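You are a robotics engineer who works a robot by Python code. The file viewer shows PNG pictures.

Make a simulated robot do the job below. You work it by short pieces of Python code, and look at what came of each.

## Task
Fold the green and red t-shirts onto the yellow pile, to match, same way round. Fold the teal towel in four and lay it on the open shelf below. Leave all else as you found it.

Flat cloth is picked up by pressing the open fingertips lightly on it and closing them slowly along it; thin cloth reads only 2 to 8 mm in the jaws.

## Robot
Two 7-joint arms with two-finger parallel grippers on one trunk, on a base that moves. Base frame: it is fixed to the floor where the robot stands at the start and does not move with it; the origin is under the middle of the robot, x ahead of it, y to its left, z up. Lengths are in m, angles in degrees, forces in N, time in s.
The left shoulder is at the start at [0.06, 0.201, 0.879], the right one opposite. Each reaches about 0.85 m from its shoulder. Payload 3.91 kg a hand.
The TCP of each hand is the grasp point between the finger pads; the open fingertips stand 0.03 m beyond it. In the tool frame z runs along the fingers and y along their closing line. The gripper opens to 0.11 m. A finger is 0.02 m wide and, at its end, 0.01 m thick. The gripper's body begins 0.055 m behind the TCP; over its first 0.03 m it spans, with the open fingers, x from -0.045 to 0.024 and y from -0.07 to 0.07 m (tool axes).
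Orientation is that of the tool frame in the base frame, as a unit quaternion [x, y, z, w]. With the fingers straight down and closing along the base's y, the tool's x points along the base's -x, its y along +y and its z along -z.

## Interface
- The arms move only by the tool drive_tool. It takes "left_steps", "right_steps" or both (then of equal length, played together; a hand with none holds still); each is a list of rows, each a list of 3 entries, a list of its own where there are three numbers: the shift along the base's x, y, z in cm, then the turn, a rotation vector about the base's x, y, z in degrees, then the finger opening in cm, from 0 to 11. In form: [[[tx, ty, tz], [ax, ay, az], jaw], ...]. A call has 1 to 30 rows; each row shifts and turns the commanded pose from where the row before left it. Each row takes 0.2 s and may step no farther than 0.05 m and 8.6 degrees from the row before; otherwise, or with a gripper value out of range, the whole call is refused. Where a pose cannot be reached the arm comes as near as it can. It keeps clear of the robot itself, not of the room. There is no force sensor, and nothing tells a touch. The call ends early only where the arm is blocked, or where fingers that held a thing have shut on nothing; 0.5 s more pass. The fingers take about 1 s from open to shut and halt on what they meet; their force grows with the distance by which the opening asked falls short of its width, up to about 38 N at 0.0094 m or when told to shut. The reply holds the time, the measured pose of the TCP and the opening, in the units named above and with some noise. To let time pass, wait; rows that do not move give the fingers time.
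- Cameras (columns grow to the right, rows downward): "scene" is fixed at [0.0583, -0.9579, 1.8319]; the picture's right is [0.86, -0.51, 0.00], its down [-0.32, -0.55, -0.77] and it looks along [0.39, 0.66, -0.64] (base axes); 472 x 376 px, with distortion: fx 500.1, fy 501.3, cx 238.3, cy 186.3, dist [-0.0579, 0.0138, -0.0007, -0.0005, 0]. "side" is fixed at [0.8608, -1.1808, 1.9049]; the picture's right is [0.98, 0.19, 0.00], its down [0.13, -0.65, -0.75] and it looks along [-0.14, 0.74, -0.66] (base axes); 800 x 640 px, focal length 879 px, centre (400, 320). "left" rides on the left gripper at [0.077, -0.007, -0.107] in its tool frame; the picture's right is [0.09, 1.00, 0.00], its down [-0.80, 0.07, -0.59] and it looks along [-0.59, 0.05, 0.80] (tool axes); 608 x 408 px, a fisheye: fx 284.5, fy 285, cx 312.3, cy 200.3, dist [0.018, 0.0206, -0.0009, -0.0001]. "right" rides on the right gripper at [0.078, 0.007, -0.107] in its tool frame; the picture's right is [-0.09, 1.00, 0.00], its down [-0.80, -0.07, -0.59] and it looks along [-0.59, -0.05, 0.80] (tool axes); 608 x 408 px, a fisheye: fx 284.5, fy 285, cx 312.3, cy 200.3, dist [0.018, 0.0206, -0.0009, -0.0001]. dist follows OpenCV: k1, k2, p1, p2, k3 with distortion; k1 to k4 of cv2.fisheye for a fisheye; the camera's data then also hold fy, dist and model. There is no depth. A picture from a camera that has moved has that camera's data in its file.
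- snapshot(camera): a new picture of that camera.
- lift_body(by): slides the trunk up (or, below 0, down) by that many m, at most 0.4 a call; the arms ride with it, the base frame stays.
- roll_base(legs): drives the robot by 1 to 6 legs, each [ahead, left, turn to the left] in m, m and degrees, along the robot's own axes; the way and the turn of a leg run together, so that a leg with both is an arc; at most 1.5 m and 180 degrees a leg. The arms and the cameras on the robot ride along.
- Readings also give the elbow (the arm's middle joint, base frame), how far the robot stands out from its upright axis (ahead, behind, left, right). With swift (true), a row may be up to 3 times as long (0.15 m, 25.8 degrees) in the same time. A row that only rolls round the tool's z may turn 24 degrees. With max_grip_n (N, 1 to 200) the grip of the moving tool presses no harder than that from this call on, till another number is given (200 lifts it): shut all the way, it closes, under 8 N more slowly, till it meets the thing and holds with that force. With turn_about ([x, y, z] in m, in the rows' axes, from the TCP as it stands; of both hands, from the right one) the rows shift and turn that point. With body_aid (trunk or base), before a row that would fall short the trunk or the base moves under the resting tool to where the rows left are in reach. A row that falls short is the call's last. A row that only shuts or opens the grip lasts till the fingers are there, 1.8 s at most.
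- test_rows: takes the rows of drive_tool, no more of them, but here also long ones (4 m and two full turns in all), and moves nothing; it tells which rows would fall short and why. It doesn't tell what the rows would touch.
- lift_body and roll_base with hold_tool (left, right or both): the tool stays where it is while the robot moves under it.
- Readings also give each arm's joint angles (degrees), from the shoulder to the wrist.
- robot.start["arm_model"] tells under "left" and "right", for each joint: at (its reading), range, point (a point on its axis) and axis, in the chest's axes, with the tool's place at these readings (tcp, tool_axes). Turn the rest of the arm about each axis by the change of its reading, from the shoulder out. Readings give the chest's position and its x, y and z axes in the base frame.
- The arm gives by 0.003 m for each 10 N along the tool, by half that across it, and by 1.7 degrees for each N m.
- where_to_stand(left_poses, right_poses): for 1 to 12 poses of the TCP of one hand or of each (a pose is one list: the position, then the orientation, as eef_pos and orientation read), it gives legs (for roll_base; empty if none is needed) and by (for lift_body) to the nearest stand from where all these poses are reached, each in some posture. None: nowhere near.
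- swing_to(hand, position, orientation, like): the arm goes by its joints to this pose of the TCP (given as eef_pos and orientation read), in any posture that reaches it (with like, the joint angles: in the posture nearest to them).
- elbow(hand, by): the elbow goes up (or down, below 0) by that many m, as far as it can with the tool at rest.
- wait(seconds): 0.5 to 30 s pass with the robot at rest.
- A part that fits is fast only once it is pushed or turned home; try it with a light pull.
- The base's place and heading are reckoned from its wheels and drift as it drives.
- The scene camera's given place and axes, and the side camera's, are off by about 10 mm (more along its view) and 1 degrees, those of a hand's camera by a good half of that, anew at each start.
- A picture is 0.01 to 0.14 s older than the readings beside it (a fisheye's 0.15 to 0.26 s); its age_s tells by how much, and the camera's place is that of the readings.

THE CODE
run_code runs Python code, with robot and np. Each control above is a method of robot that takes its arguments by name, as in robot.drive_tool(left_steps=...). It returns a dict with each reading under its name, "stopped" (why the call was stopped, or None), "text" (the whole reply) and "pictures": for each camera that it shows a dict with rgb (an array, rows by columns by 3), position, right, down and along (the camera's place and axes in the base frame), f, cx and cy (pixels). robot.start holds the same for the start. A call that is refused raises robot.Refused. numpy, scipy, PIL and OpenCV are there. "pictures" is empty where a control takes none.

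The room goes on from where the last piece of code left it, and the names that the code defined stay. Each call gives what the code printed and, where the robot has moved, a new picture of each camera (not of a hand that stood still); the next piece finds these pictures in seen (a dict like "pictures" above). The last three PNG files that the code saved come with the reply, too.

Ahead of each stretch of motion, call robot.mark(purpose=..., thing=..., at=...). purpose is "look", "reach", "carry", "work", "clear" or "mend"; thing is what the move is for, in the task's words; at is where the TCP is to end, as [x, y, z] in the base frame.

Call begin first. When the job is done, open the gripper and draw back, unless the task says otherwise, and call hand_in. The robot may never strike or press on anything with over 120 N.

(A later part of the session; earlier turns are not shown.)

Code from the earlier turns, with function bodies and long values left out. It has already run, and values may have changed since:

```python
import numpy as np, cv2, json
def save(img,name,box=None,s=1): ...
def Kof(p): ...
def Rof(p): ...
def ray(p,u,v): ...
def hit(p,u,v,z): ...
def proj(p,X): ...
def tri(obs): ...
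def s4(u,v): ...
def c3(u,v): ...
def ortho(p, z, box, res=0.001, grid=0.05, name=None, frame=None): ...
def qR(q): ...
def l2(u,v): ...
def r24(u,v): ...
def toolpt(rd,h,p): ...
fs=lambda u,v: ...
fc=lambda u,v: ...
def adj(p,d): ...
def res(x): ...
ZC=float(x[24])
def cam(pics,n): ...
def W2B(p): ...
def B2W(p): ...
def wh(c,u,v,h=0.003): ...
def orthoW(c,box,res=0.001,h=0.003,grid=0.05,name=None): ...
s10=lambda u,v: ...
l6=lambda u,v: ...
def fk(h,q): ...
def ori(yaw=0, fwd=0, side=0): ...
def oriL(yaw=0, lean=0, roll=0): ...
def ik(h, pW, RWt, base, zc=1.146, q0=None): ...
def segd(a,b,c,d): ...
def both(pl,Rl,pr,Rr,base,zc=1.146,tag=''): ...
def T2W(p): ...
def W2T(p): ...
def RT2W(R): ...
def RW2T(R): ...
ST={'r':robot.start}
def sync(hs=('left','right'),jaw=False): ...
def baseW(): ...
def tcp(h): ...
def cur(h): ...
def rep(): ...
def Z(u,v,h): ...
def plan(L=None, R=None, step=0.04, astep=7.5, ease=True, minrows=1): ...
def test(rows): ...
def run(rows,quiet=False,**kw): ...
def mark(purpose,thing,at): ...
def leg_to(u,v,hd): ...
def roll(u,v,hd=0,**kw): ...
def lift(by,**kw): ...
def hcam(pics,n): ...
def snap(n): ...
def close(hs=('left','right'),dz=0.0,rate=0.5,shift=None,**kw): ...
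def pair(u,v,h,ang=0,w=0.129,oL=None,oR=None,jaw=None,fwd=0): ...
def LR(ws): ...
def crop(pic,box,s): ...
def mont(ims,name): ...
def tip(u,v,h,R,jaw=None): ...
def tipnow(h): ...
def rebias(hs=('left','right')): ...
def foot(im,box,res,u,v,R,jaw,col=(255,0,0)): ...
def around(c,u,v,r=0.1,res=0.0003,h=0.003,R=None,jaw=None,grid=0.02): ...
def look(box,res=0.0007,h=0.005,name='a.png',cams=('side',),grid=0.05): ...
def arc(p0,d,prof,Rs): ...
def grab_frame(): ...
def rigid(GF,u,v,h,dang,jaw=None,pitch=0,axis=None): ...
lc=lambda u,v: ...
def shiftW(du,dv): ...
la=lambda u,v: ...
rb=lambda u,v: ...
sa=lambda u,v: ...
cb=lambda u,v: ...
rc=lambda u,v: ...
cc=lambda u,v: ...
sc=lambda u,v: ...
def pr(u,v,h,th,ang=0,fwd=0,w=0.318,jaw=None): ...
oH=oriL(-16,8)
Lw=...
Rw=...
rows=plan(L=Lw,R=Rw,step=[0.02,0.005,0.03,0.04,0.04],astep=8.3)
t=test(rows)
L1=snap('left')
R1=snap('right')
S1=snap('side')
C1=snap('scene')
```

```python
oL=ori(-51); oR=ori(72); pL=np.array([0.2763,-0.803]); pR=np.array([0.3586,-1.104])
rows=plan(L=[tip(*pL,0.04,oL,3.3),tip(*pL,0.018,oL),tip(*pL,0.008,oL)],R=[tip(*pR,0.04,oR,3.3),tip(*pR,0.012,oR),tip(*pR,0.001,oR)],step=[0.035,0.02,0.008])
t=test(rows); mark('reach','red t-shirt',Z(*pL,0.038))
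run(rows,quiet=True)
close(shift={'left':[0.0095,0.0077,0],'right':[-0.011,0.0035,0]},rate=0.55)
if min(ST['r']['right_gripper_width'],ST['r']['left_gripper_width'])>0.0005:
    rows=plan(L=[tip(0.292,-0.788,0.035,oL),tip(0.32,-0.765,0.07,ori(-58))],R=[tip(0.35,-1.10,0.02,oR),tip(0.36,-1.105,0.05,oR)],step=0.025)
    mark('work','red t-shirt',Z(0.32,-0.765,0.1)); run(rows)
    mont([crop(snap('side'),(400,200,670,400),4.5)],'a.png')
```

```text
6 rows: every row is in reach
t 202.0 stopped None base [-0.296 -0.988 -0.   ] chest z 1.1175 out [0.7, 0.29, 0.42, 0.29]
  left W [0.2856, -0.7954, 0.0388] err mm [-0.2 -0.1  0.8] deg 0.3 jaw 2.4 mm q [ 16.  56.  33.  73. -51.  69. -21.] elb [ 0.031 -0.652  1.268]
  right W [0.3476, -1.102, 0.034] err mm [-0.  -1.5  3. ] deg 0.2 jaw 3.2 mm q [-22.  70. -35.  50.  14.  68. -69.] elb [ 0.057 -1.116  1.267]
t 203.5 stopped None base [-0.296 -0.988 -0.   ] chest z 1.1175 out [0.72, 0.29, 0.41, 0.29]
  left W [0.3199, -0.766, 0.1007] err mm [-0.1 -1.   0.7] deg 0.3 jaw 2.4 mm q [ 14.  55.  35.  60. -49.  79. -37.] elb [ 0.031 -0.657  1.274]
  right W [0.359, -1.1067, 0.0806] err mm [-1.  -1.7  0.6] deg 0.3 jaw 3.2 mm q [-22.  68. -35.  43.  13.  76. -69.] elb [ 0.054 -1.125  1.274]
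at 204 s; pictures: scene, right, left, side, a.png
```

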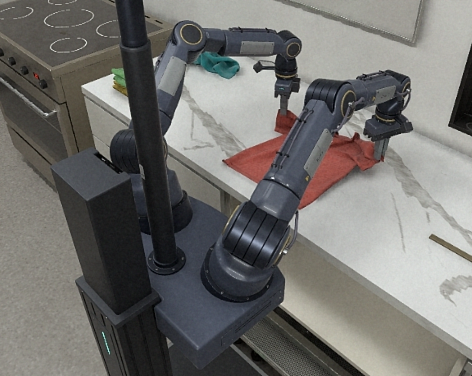

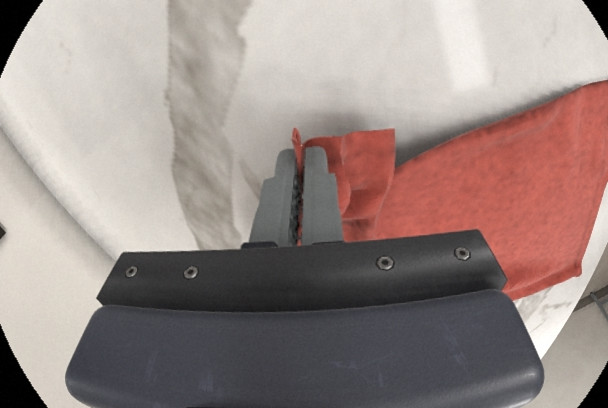

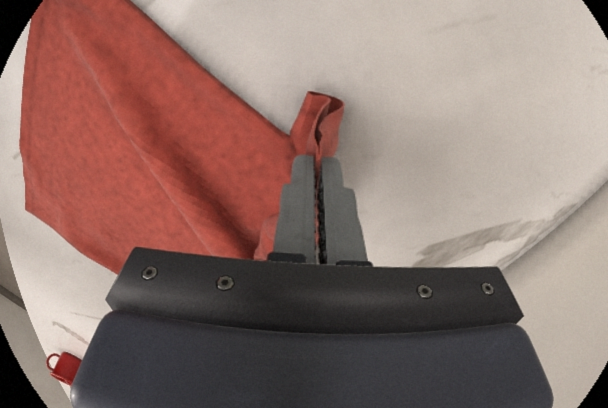

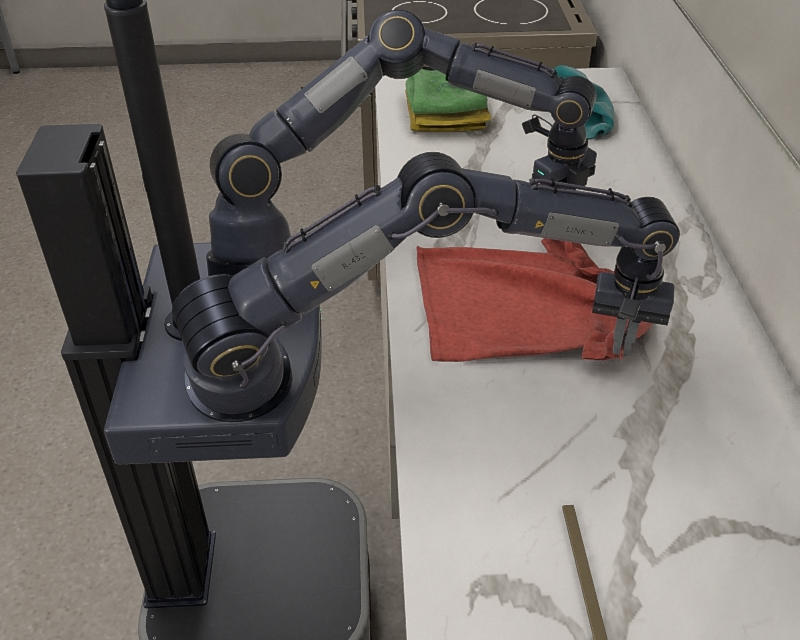

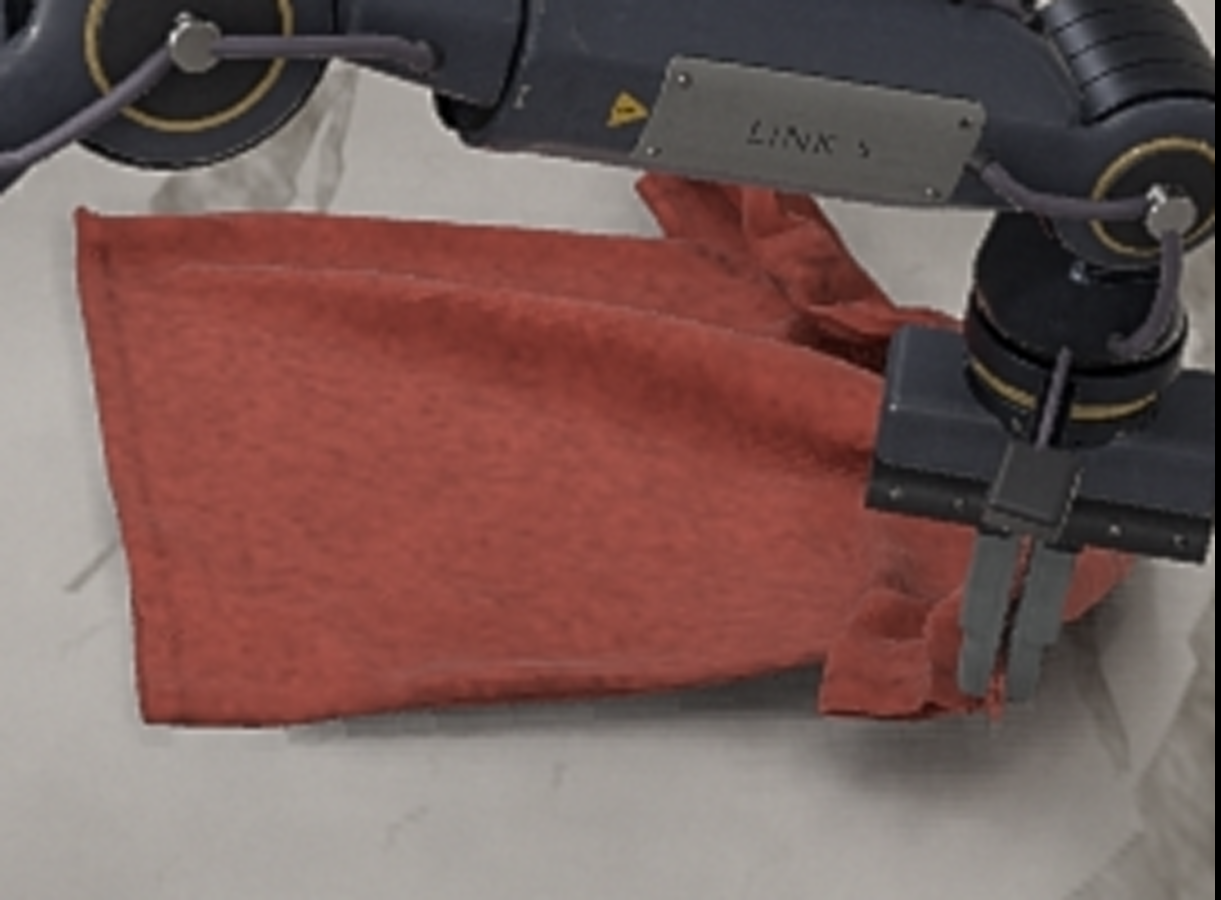

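```python
import inspect
rep()
print(baseW())
look(box=(-0.05,0.63,-1.3,-0.6),res=0.0012,h=0.01,cams=('scene','side'),name='a.png')
```

```text
t 203.5 stopped None base [-0.296 -0.988 -0.   ] chest z 1.1175 out [0.72, 0.29, 0.41, 0.29]
  left W [0.3199, -0.766, 0.1007] err mm [-0.1 -1.   0.7] deg 0.3 jaw 2.4 mm q [ 14.  55.  35.  60. -49.  79. -37.] elb [ 0.031 -0.657  1.274]
  right W [0.359, -1.1067, 0.0806] err mm [-1.  -1.7  0.6] deg 0.3 jaw 3.2 mm q [-22.  68. -35.  43.  13.  76. -69.] elb [ 0.054 -1.125  1.274]
[-0.296 -0.988 -0.   ]
at 204 s; pictures: a.png
```

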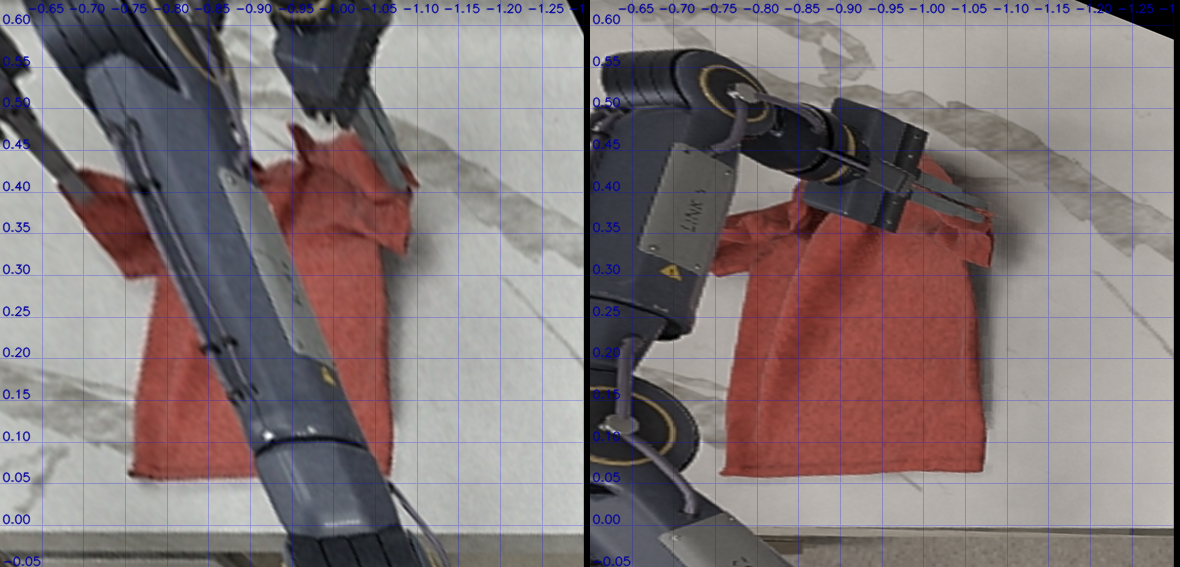

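```python
from PIL import Image
pl=snap('left'); pr=snap('right'); ps=snap('side'); pc=snap('scene')
Image.fromarray(np.hstack([pl['rgb'],pr['rgb']])).resize((1824,612),Image.LANCZOS).save('a.png')
Image.fromarray(ps['rgb']).resize((1400,1120),Image.LANCZOS).save('b.png')
```

```text
at 204 s; pictures: a.png, b.png
```

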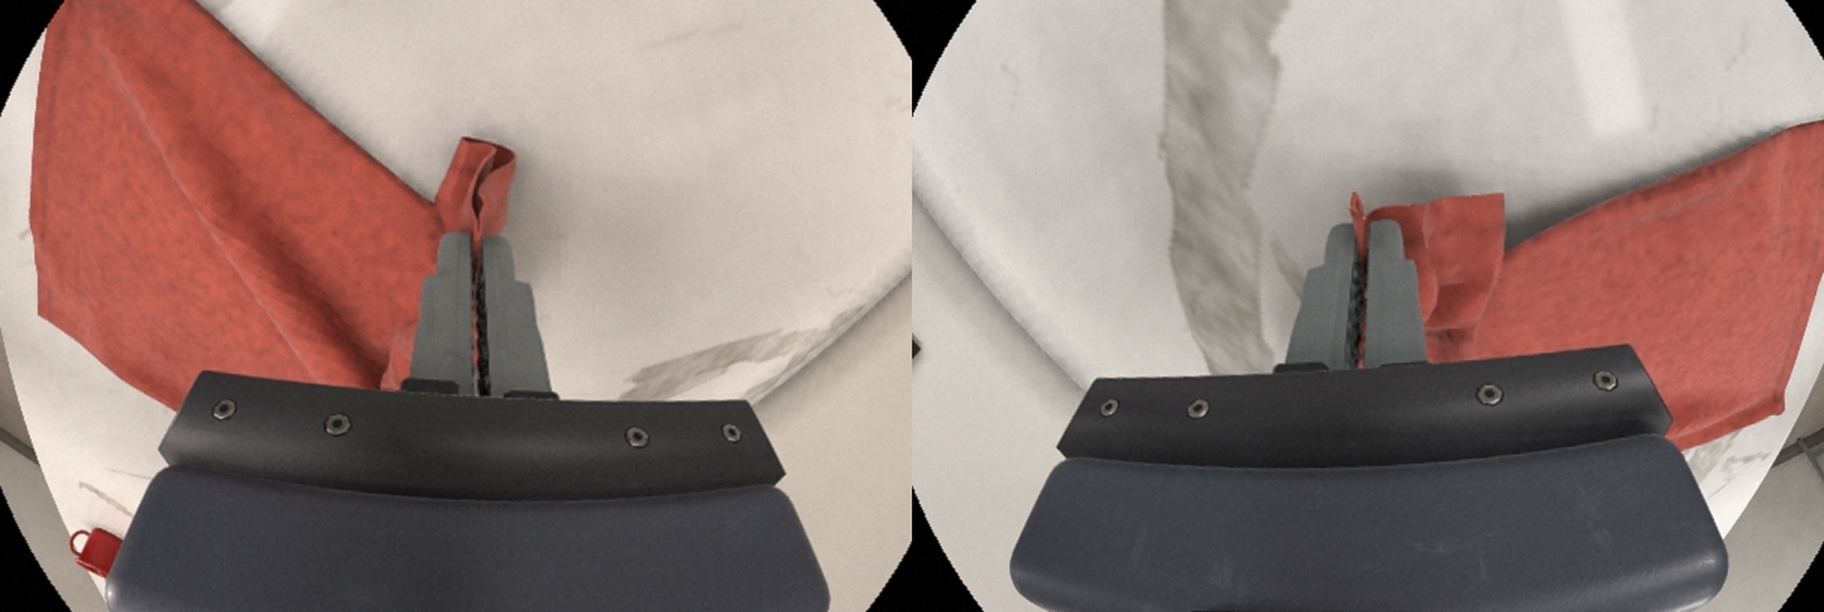

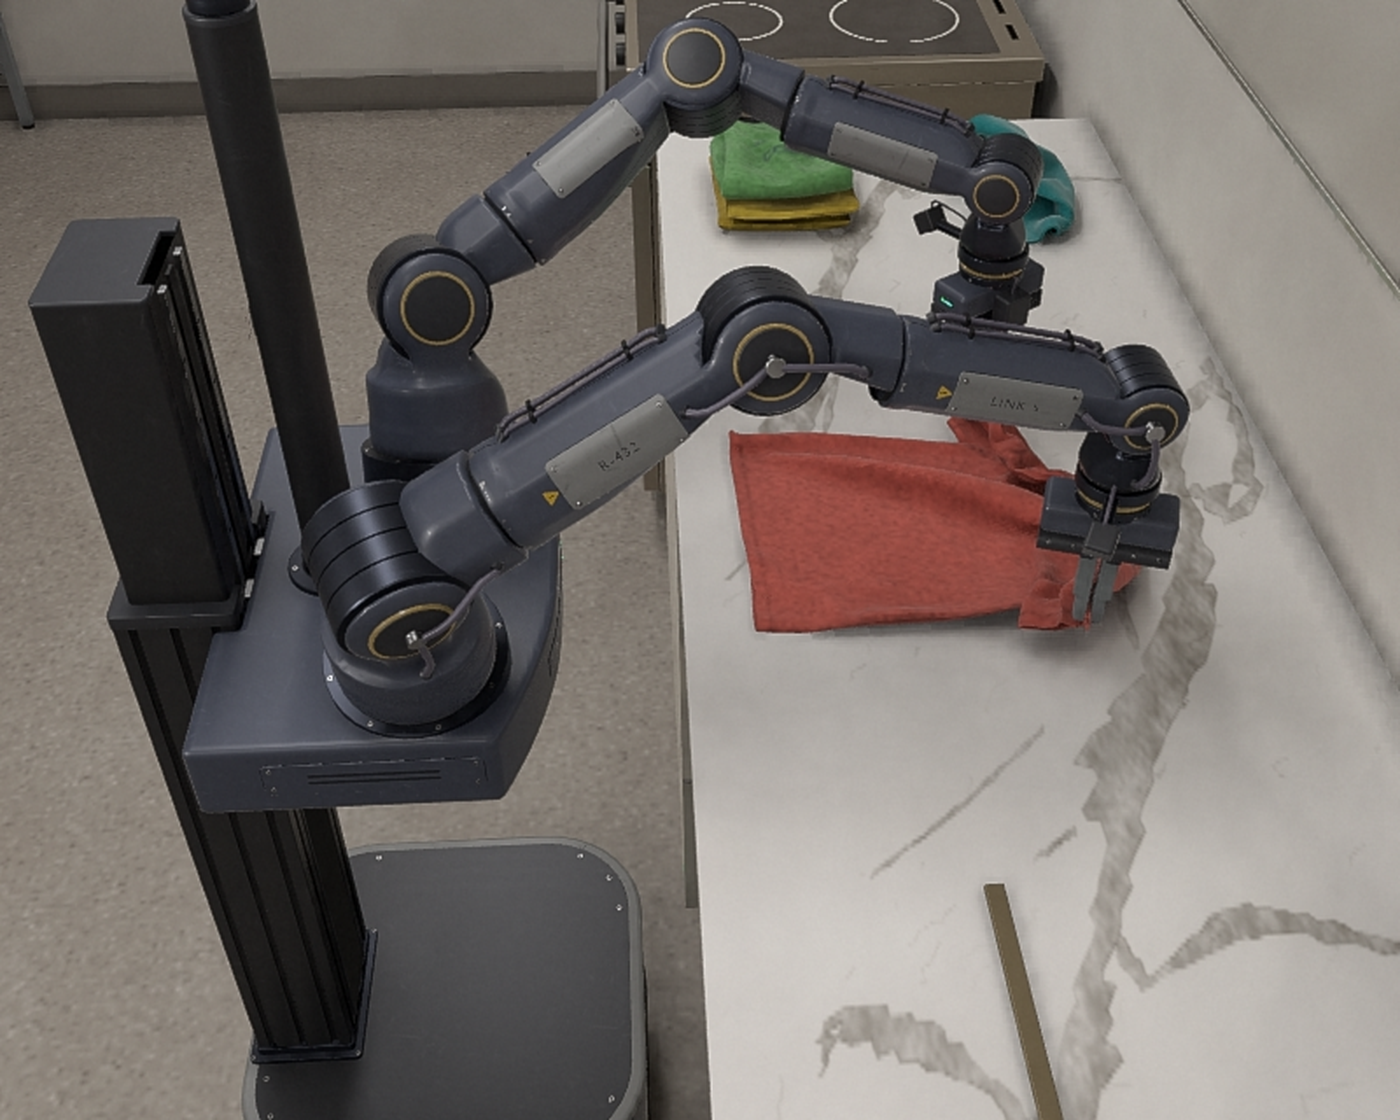

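```python
Lw=[tip(0.35,-0.73,0.06,ori(-60,3)),tip(0.385,-0.70,0.04,ori(-62,8))]
Rw=[tip(0.375,-1.13,0.05,ori(70,3)),tip(0.385,-1.15,0.04,ori(66,8))]
rows=plan(L=Lw,R=Rw,step=0.02)
print(test(rows)); print({k:len(v) for k,v in rows.items()} if isinstance(rows,dict) else type(rows))
```

```text
6 rows: every row is in reach
every row is in reach
{'left': 6, 'right': 6}
at 204 s; pictures: scene, side
```

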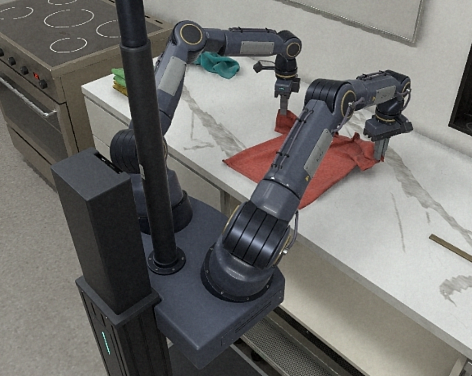

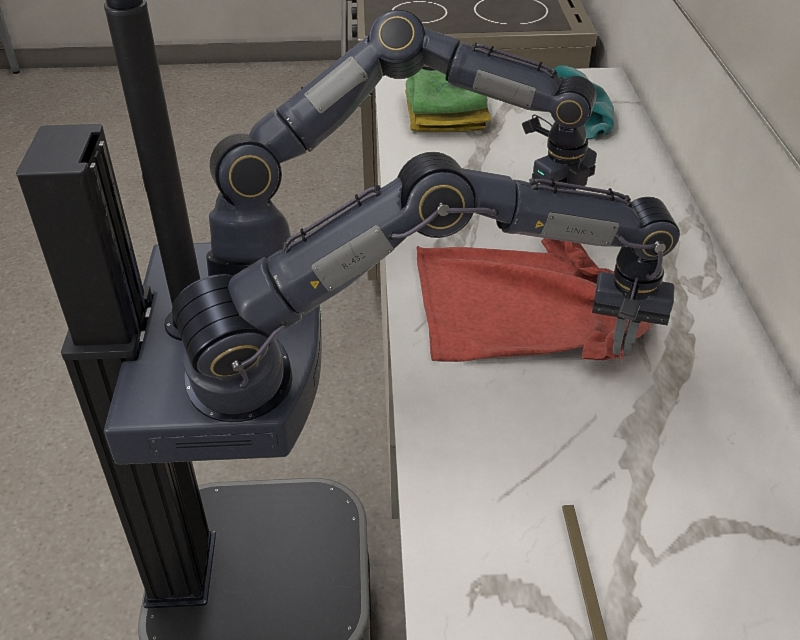

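```python
mark('work','red t-shirt',Z(0.385,-0.70,0.07))
run(rows)
look(box=(-0.05,0.63,-1.3,-0.6),res=0.0009,h=0.01,cams=('scene','side'),name='a.png')
```

```text
t 206.1 stopped None base [-0.296 -0.988 -0.   ] chest z 1.1176 out [0.73, 0.29, 0.42, 0.29]
  left W [0.3813, -0.7009, 0.07] err mm [ 0.5 -0.9  0.3] deg 0.3 jaw 2.4 mm q [ 18.  63.  35.  46. -53.  74. -51.] elb [ 0.046 -0.646  1.231]
  right W [0.38, -1.1509, 0.0704] err mm [-0.8 -0.9  0.6] deg 0.2 jaw 3.2 mm q [-19.  66. -36.  49.  13.  63. -68.] elb [ 0.053 -1.143  1.285]
at 206 s; pictures: scene, right, left, side, a.png
```

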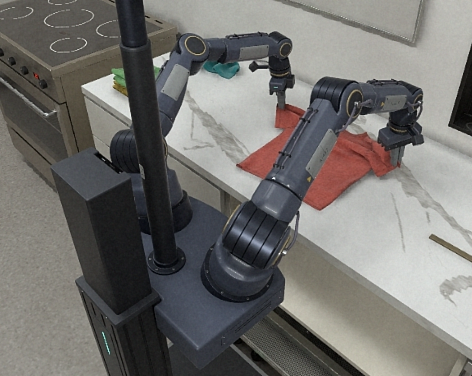

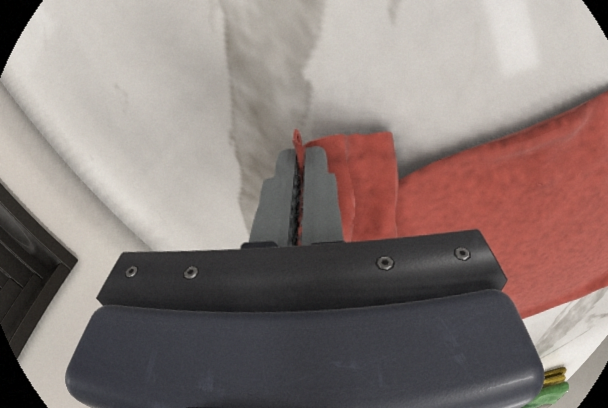

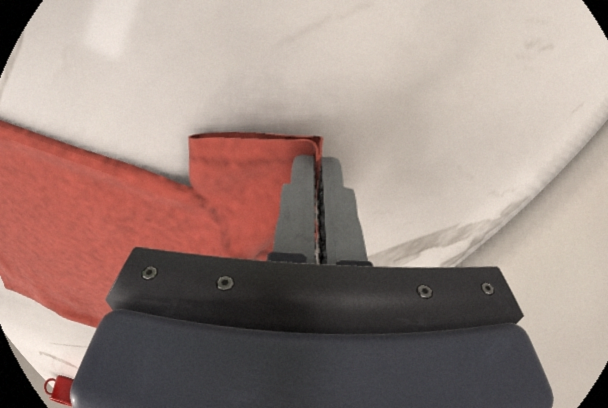

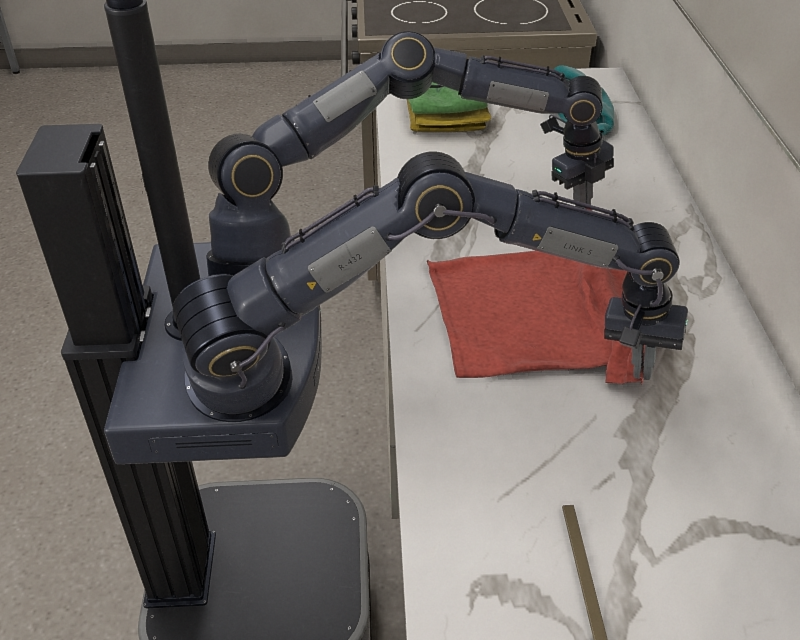

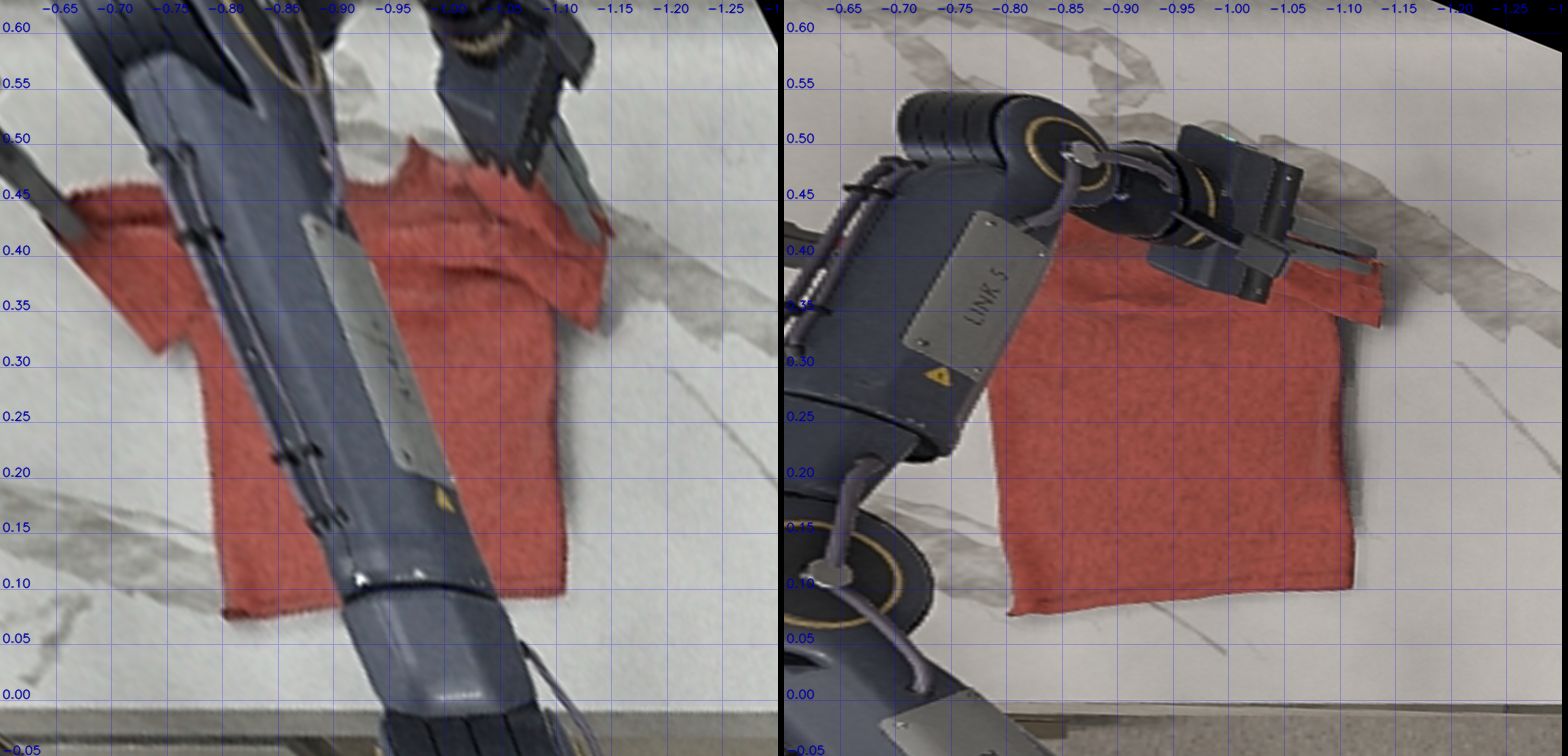

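```python
pc=snap('scene'); ps=snap('side')
a=Image.fromarray(pc['rgb']).crop((225,85,425,225)).resize((1000,700),Image.BICUBIC)
b=Image.fromarray(ps['rgb']).crop((500,220,700,400)).resize((778,700),Image.BICUBIC)
Image.fromarray(np.hstack([np.array(a),np.array(b)])).save('a.png')
pl=snap('left'); pr=snap('right')
Image.fromarray(np.hstack([pl['rgb'][60:330,0:420],pr['rgb'][60:330,190:608]])).resize((1676,540),Image.LANCZOS).save('b.png')
```

```text
at 206 s; pictures: a.png, b.png
```

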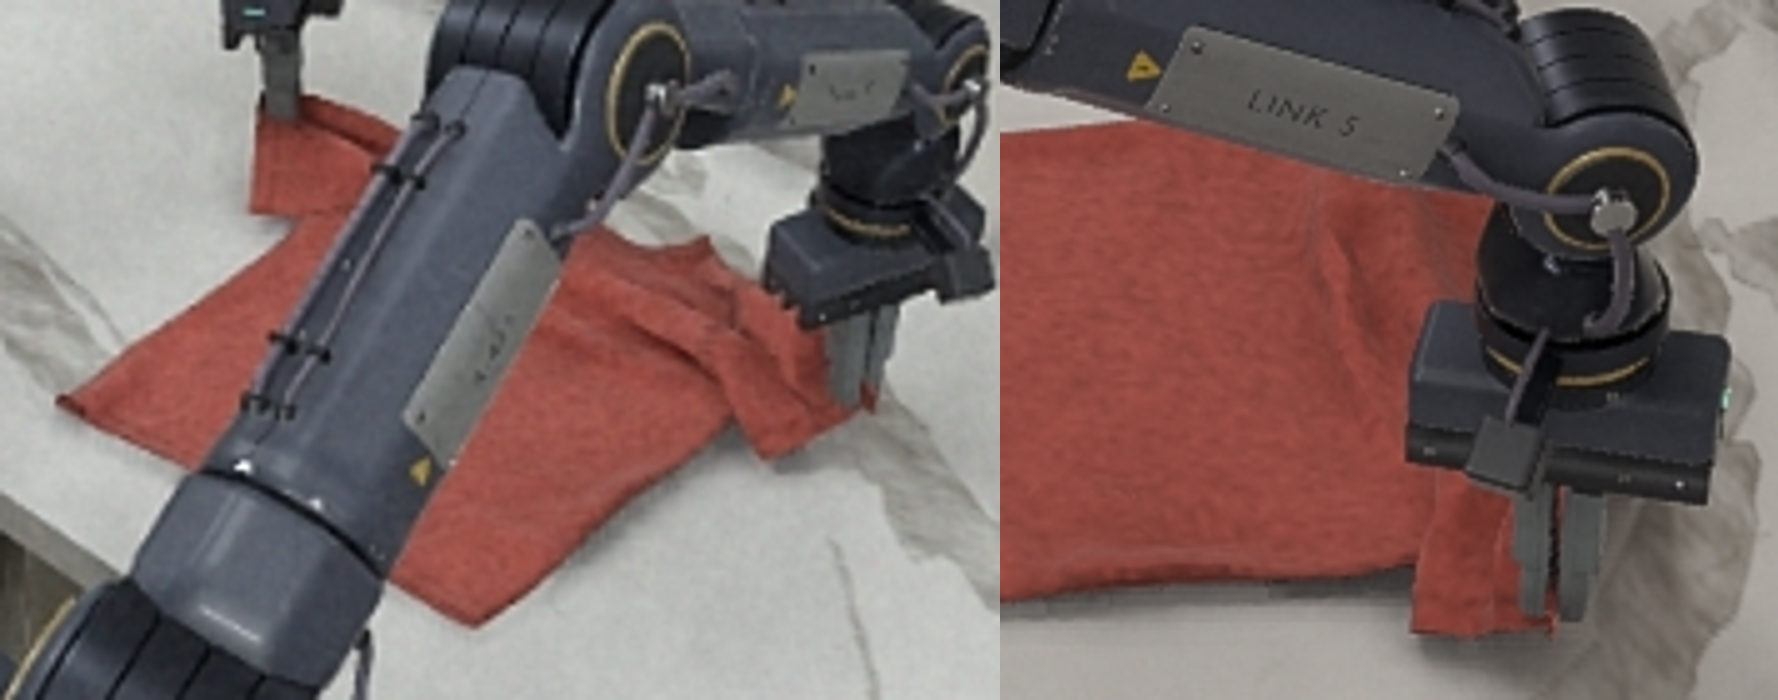

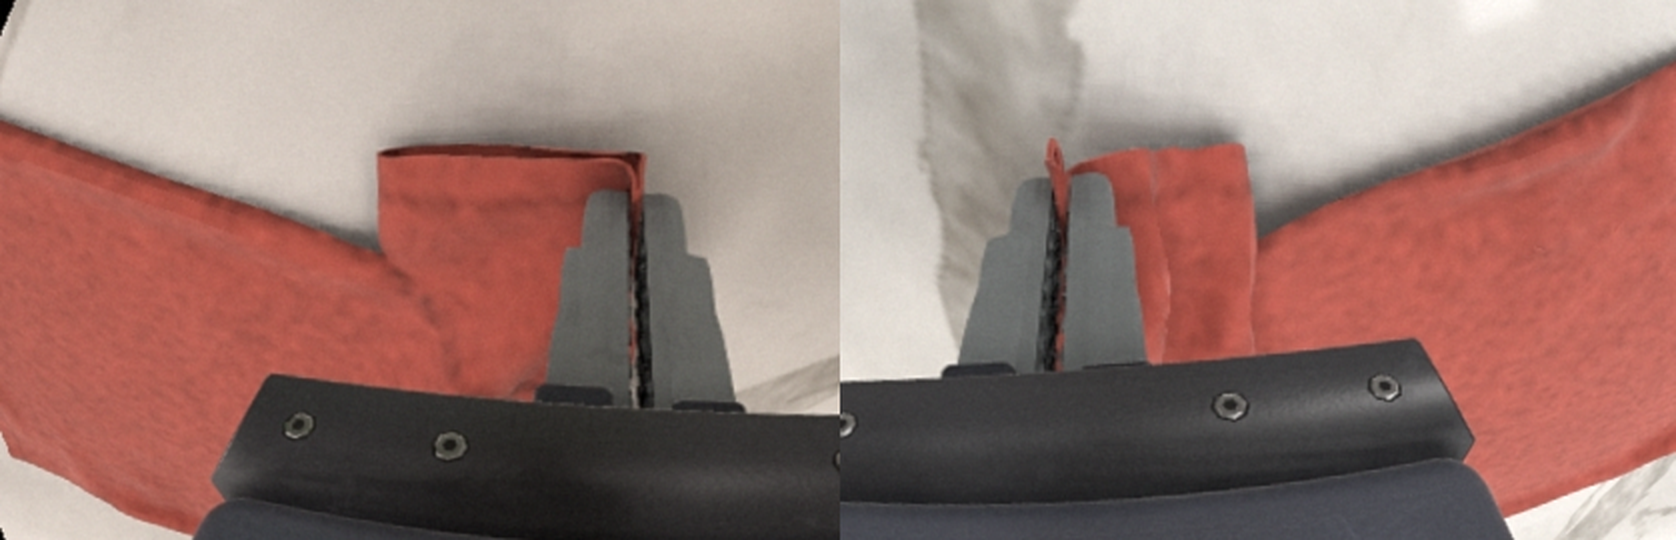

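```python
import linecache
ks=[k for k in linecache.cache if not k.startswith('/')]
print(len(ks),ks[:5],ks[-5:])
print(plan.__code__.co_filename, rigid.__code__.co_filename, arc.__code__.co_filename)
```

```text
84 ['code0', 'code1', 'code2', 'code3', 'code4'] ['code79', 'code80', 'code81', 'code82', 'code83']
code9 code46 code31
at 206 s; pictures: none, as the robot has not moved
```

```python
oLr=ori(-62,8); oRr=ori(70,12)
Lw=[tip(0.385,-0.703,0.028,oLr),tip(0.383,-0.706,0.011,oLr)]
Rw=[tip(0.410,-1.148,0.028,ori(68,11)),tip(0.420,-1.144,0.012,oRr)]
rows=plan(L=Lw,R=Rw,step=0.015)
t=test(rows)
if 'every row' in t:
    mark('work','red t-shirt',Rw[-1][0])
    run(rows)
    look(box=(0.0,0.6,-1.25,-0.62),res=0.0009,h=0.008,cams=('scene','side'),name='a.png')
    mont([crop(snap('scene'),(225,85,425,225),5)],'b.png')
b=baseW()
both(*tip(0.40,-1.14,0.005,oriL(0,32))[:2],*tip(0.115,-1.10,0.003,oriL(4,12))[:2],b,1.118,'B')
```

```text
5 rows: every row is in reach
t 207.6 stopped None base [-0.296 -0.988 -0.   ] chest z 1.1176 out [0.76, 0.29, 0.42, 0.29]
  left W [0.3789, -0.7064, 0.0413] err mm [ 0.1 -0.4  0.5] deg 0.2 jaw 2.4 mm q [ 19.  64.  34.  49. -54.  70. -50.] elb [ 0.049 -0.645  1.222]
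  right W [0.4127, -1.1449, 0.0419] err mm [-1.  -0.9  0.5] deg 0.3 jaw 3.2 mm q [-16.  71. -34.  42.  13.  59. -70.] elb [ 0.069 -1.144  1.251]
B L 0.000 0.0 [-39.  87. -21.  34. -18.  47.  45.] R 0.000 0.0 [-37.  37. -24. 122. -23.  19.  33.] gap 0.090
at 208 s; pictures: scene, right, left, side, a.png, b.png
```

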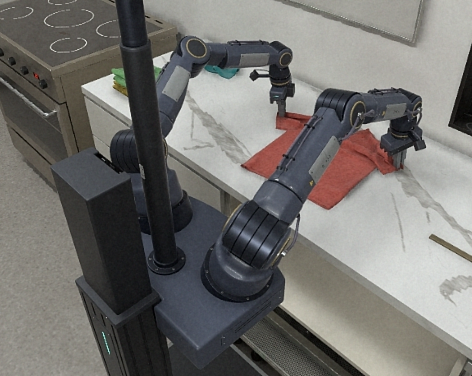

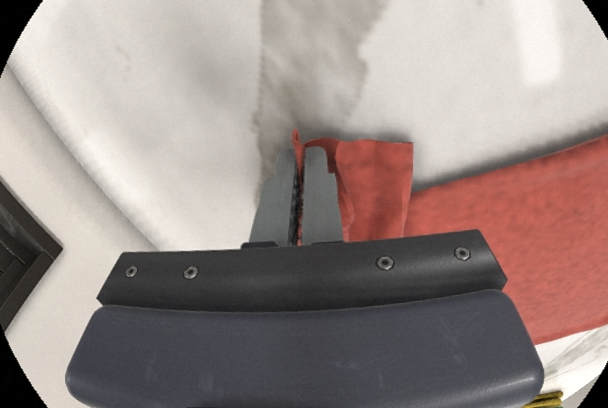

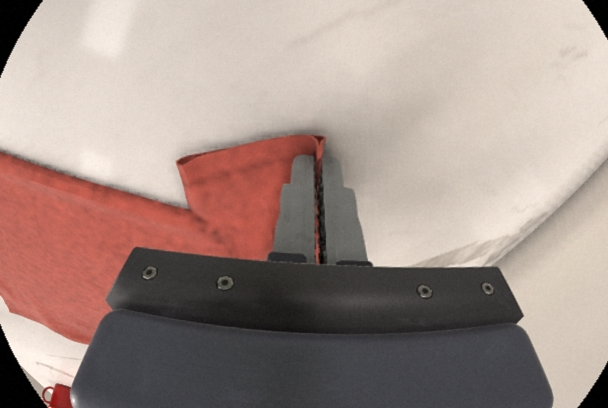

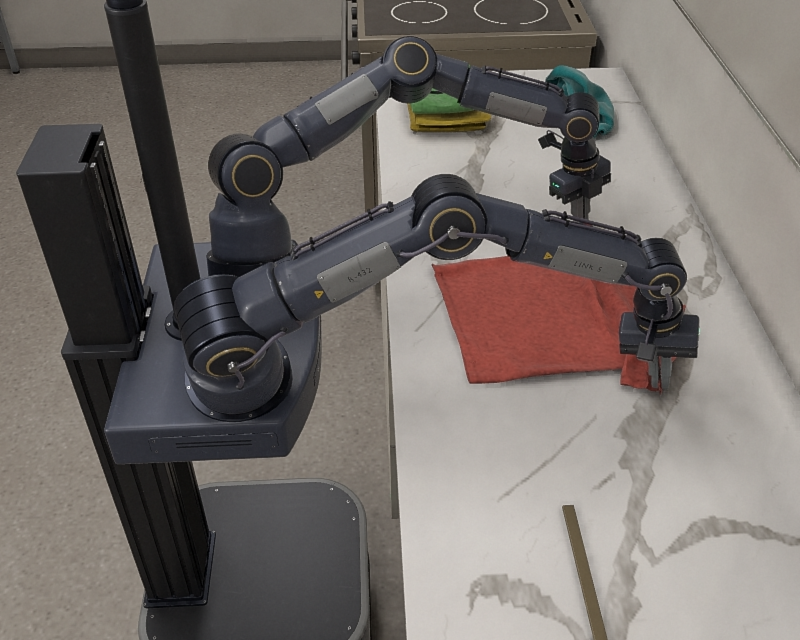

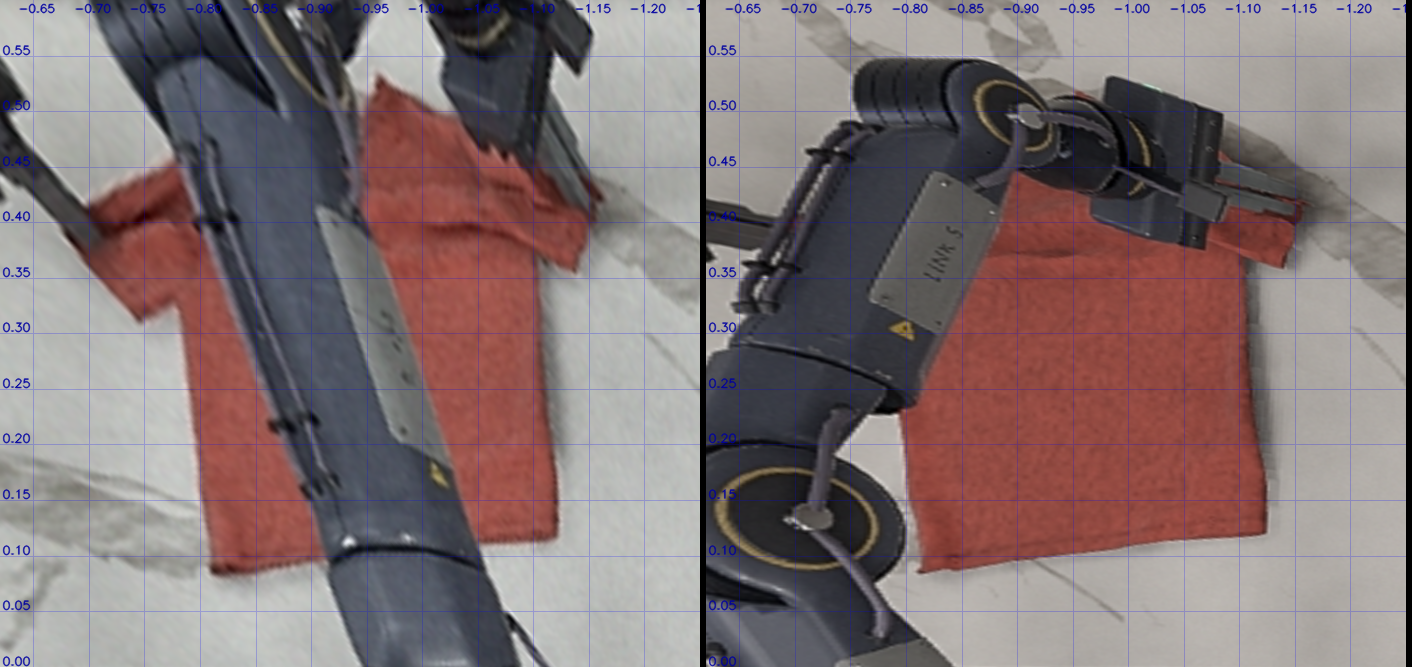

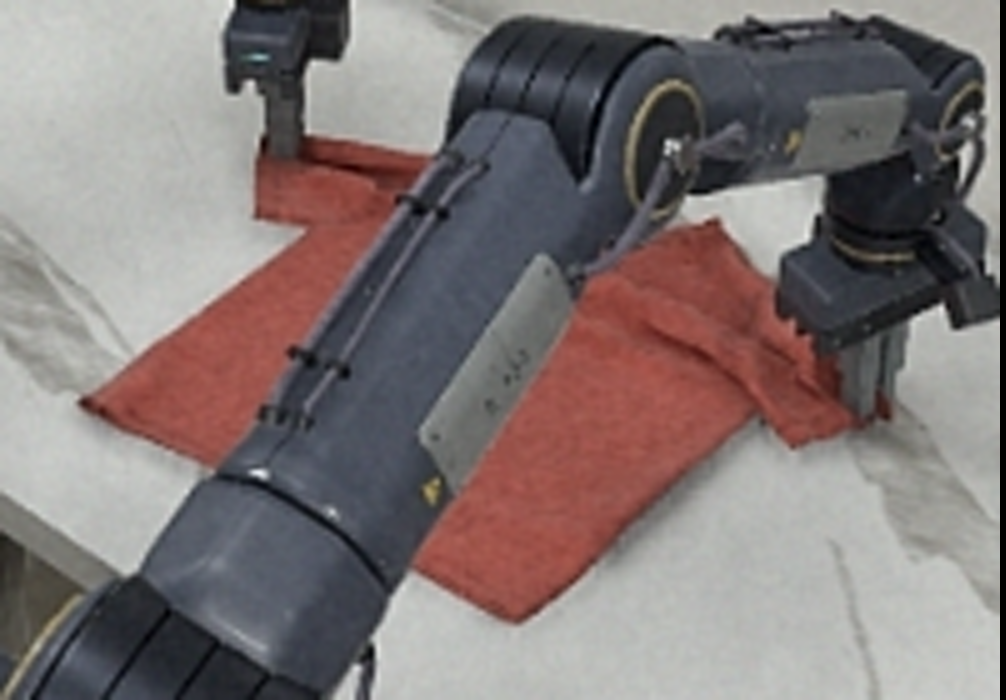

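```python
oH=oriL(6,20); oS=oriL(-4,32)
dL=np.array([0.88,0.47]); dR=np.array([0.94,-0.34])
pL=np.array([0.383,-0.706]); pR=np.array([0.420,-1.144])
Lw=[tip(*(pL+0.008*dL),0.011,oLr,1.6),tip(*(pL+0.022*dL),0.012,ori(-62,10),3.0),tip(*(pL+0.028*dL),0.04,ori(-58,13),3.2),tip(0.40,-0.76,0.075,ori(-44,19),3.6),tip(0.385,-0.88,0.085,ori(-26,26),4.0),tip(0.385,-1.0,0.085,oriL(-10,31),4.5)]
Rw=[tip(*(pR+0.008*dR),0.012,oRr,1.6),tip(*(pR+0.022*dR),0.013,ori(70,15),3.0),tip(*(pR+0.026*dR),0.042,ori(67,17),3.2),tip(0.37,-1.16,0.08,ori(54,16),3.2),tip(0.24,-1.14,0.08,ori(32,16),3.2),tip(0.15,-1.112,0.055,oriL(10,19),3.2)]
rows=plan(L=Lw,R=Rw,step=[0.007,0.010,0.025,0.045,0.045,0.045],ease=False)
t=test(rows)
print(test(plan(L=Lw+[tip(0.405,-1.135,0.05,oS,4.5),tip(0.405,-1.135,0.005,oS,4.5),tip(0.42,-0.95,0.02,oriL(6,20,-15),0)],R=Rw+[tip(0.14,-1.11,0.03,oH,3.2),tip(0.14,-1.11,0.005,oH,3.2),tip(0.13,-1.0,0.013,oriL(6,10,-15),0)],step=0.06)))
```

```text
12 rows: every row is in reach
33 rows: every row is in reach
every row is in reach
at 208 s; pictures: scene, side
```

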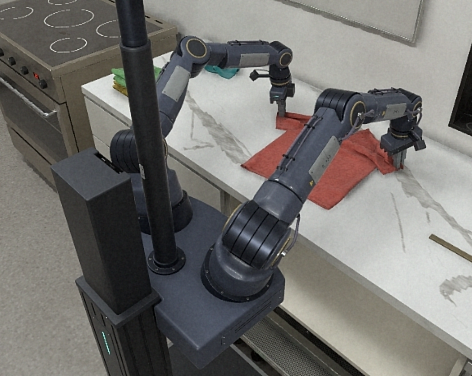

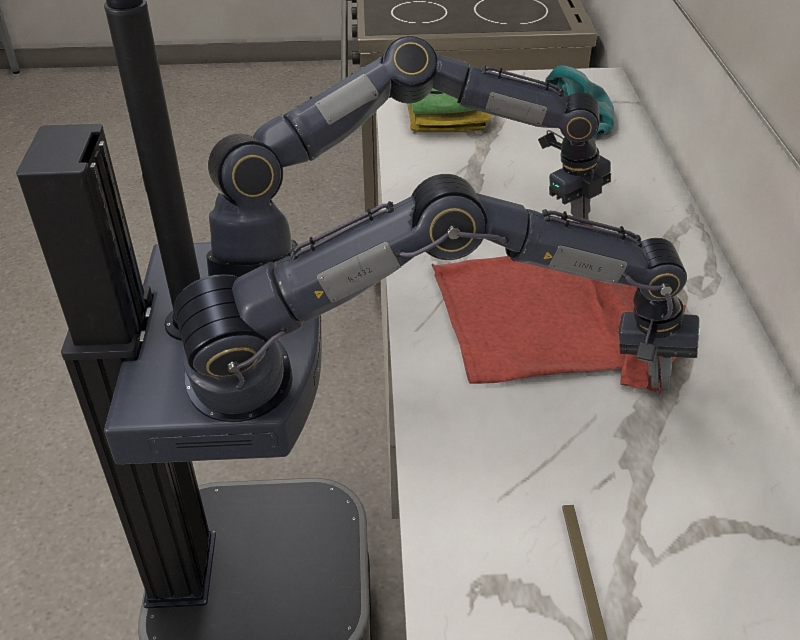

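```python
mark('reach','red t-shirt',Z(0.40,-1.135,0.035))
run(rows)
look(box=(0.0,0.6,-1.25,-0.62),res=0.0009,h=0.006,cams=('scene','side'),name='a.png')
look(box=(0.05,0.6,-1.25,-0.62),res=0.0008,h=0.006,cams=('left','right'),name='b.png')
```

```text
t 211.0 stopped None base [-0.296 -0.988 -0.   ] chest z 1.1184 out [0.7, 0.29, 0.29, 0.3]
  left W [0.3692, -0.9973, 0.1115] err mm [-0.5  0.   0.7] deg 0.4 jaw 43.4 mm q [-10.  59.  23.  67. -63.  47.  44.] elb [ 0.047 -0.778  1.299]
  right W [0.1391, -1.1158, 0.0839] err mm [-1.2 -2.1  0.5] deg 0.3 jaw 30.6 mm q [-58.  38. -54. 121.  28.  21. -24.] elb [-0.126 -1.118  1.429]
at 211 s; pictures: scene, right, left, side, a.png, b.png
```

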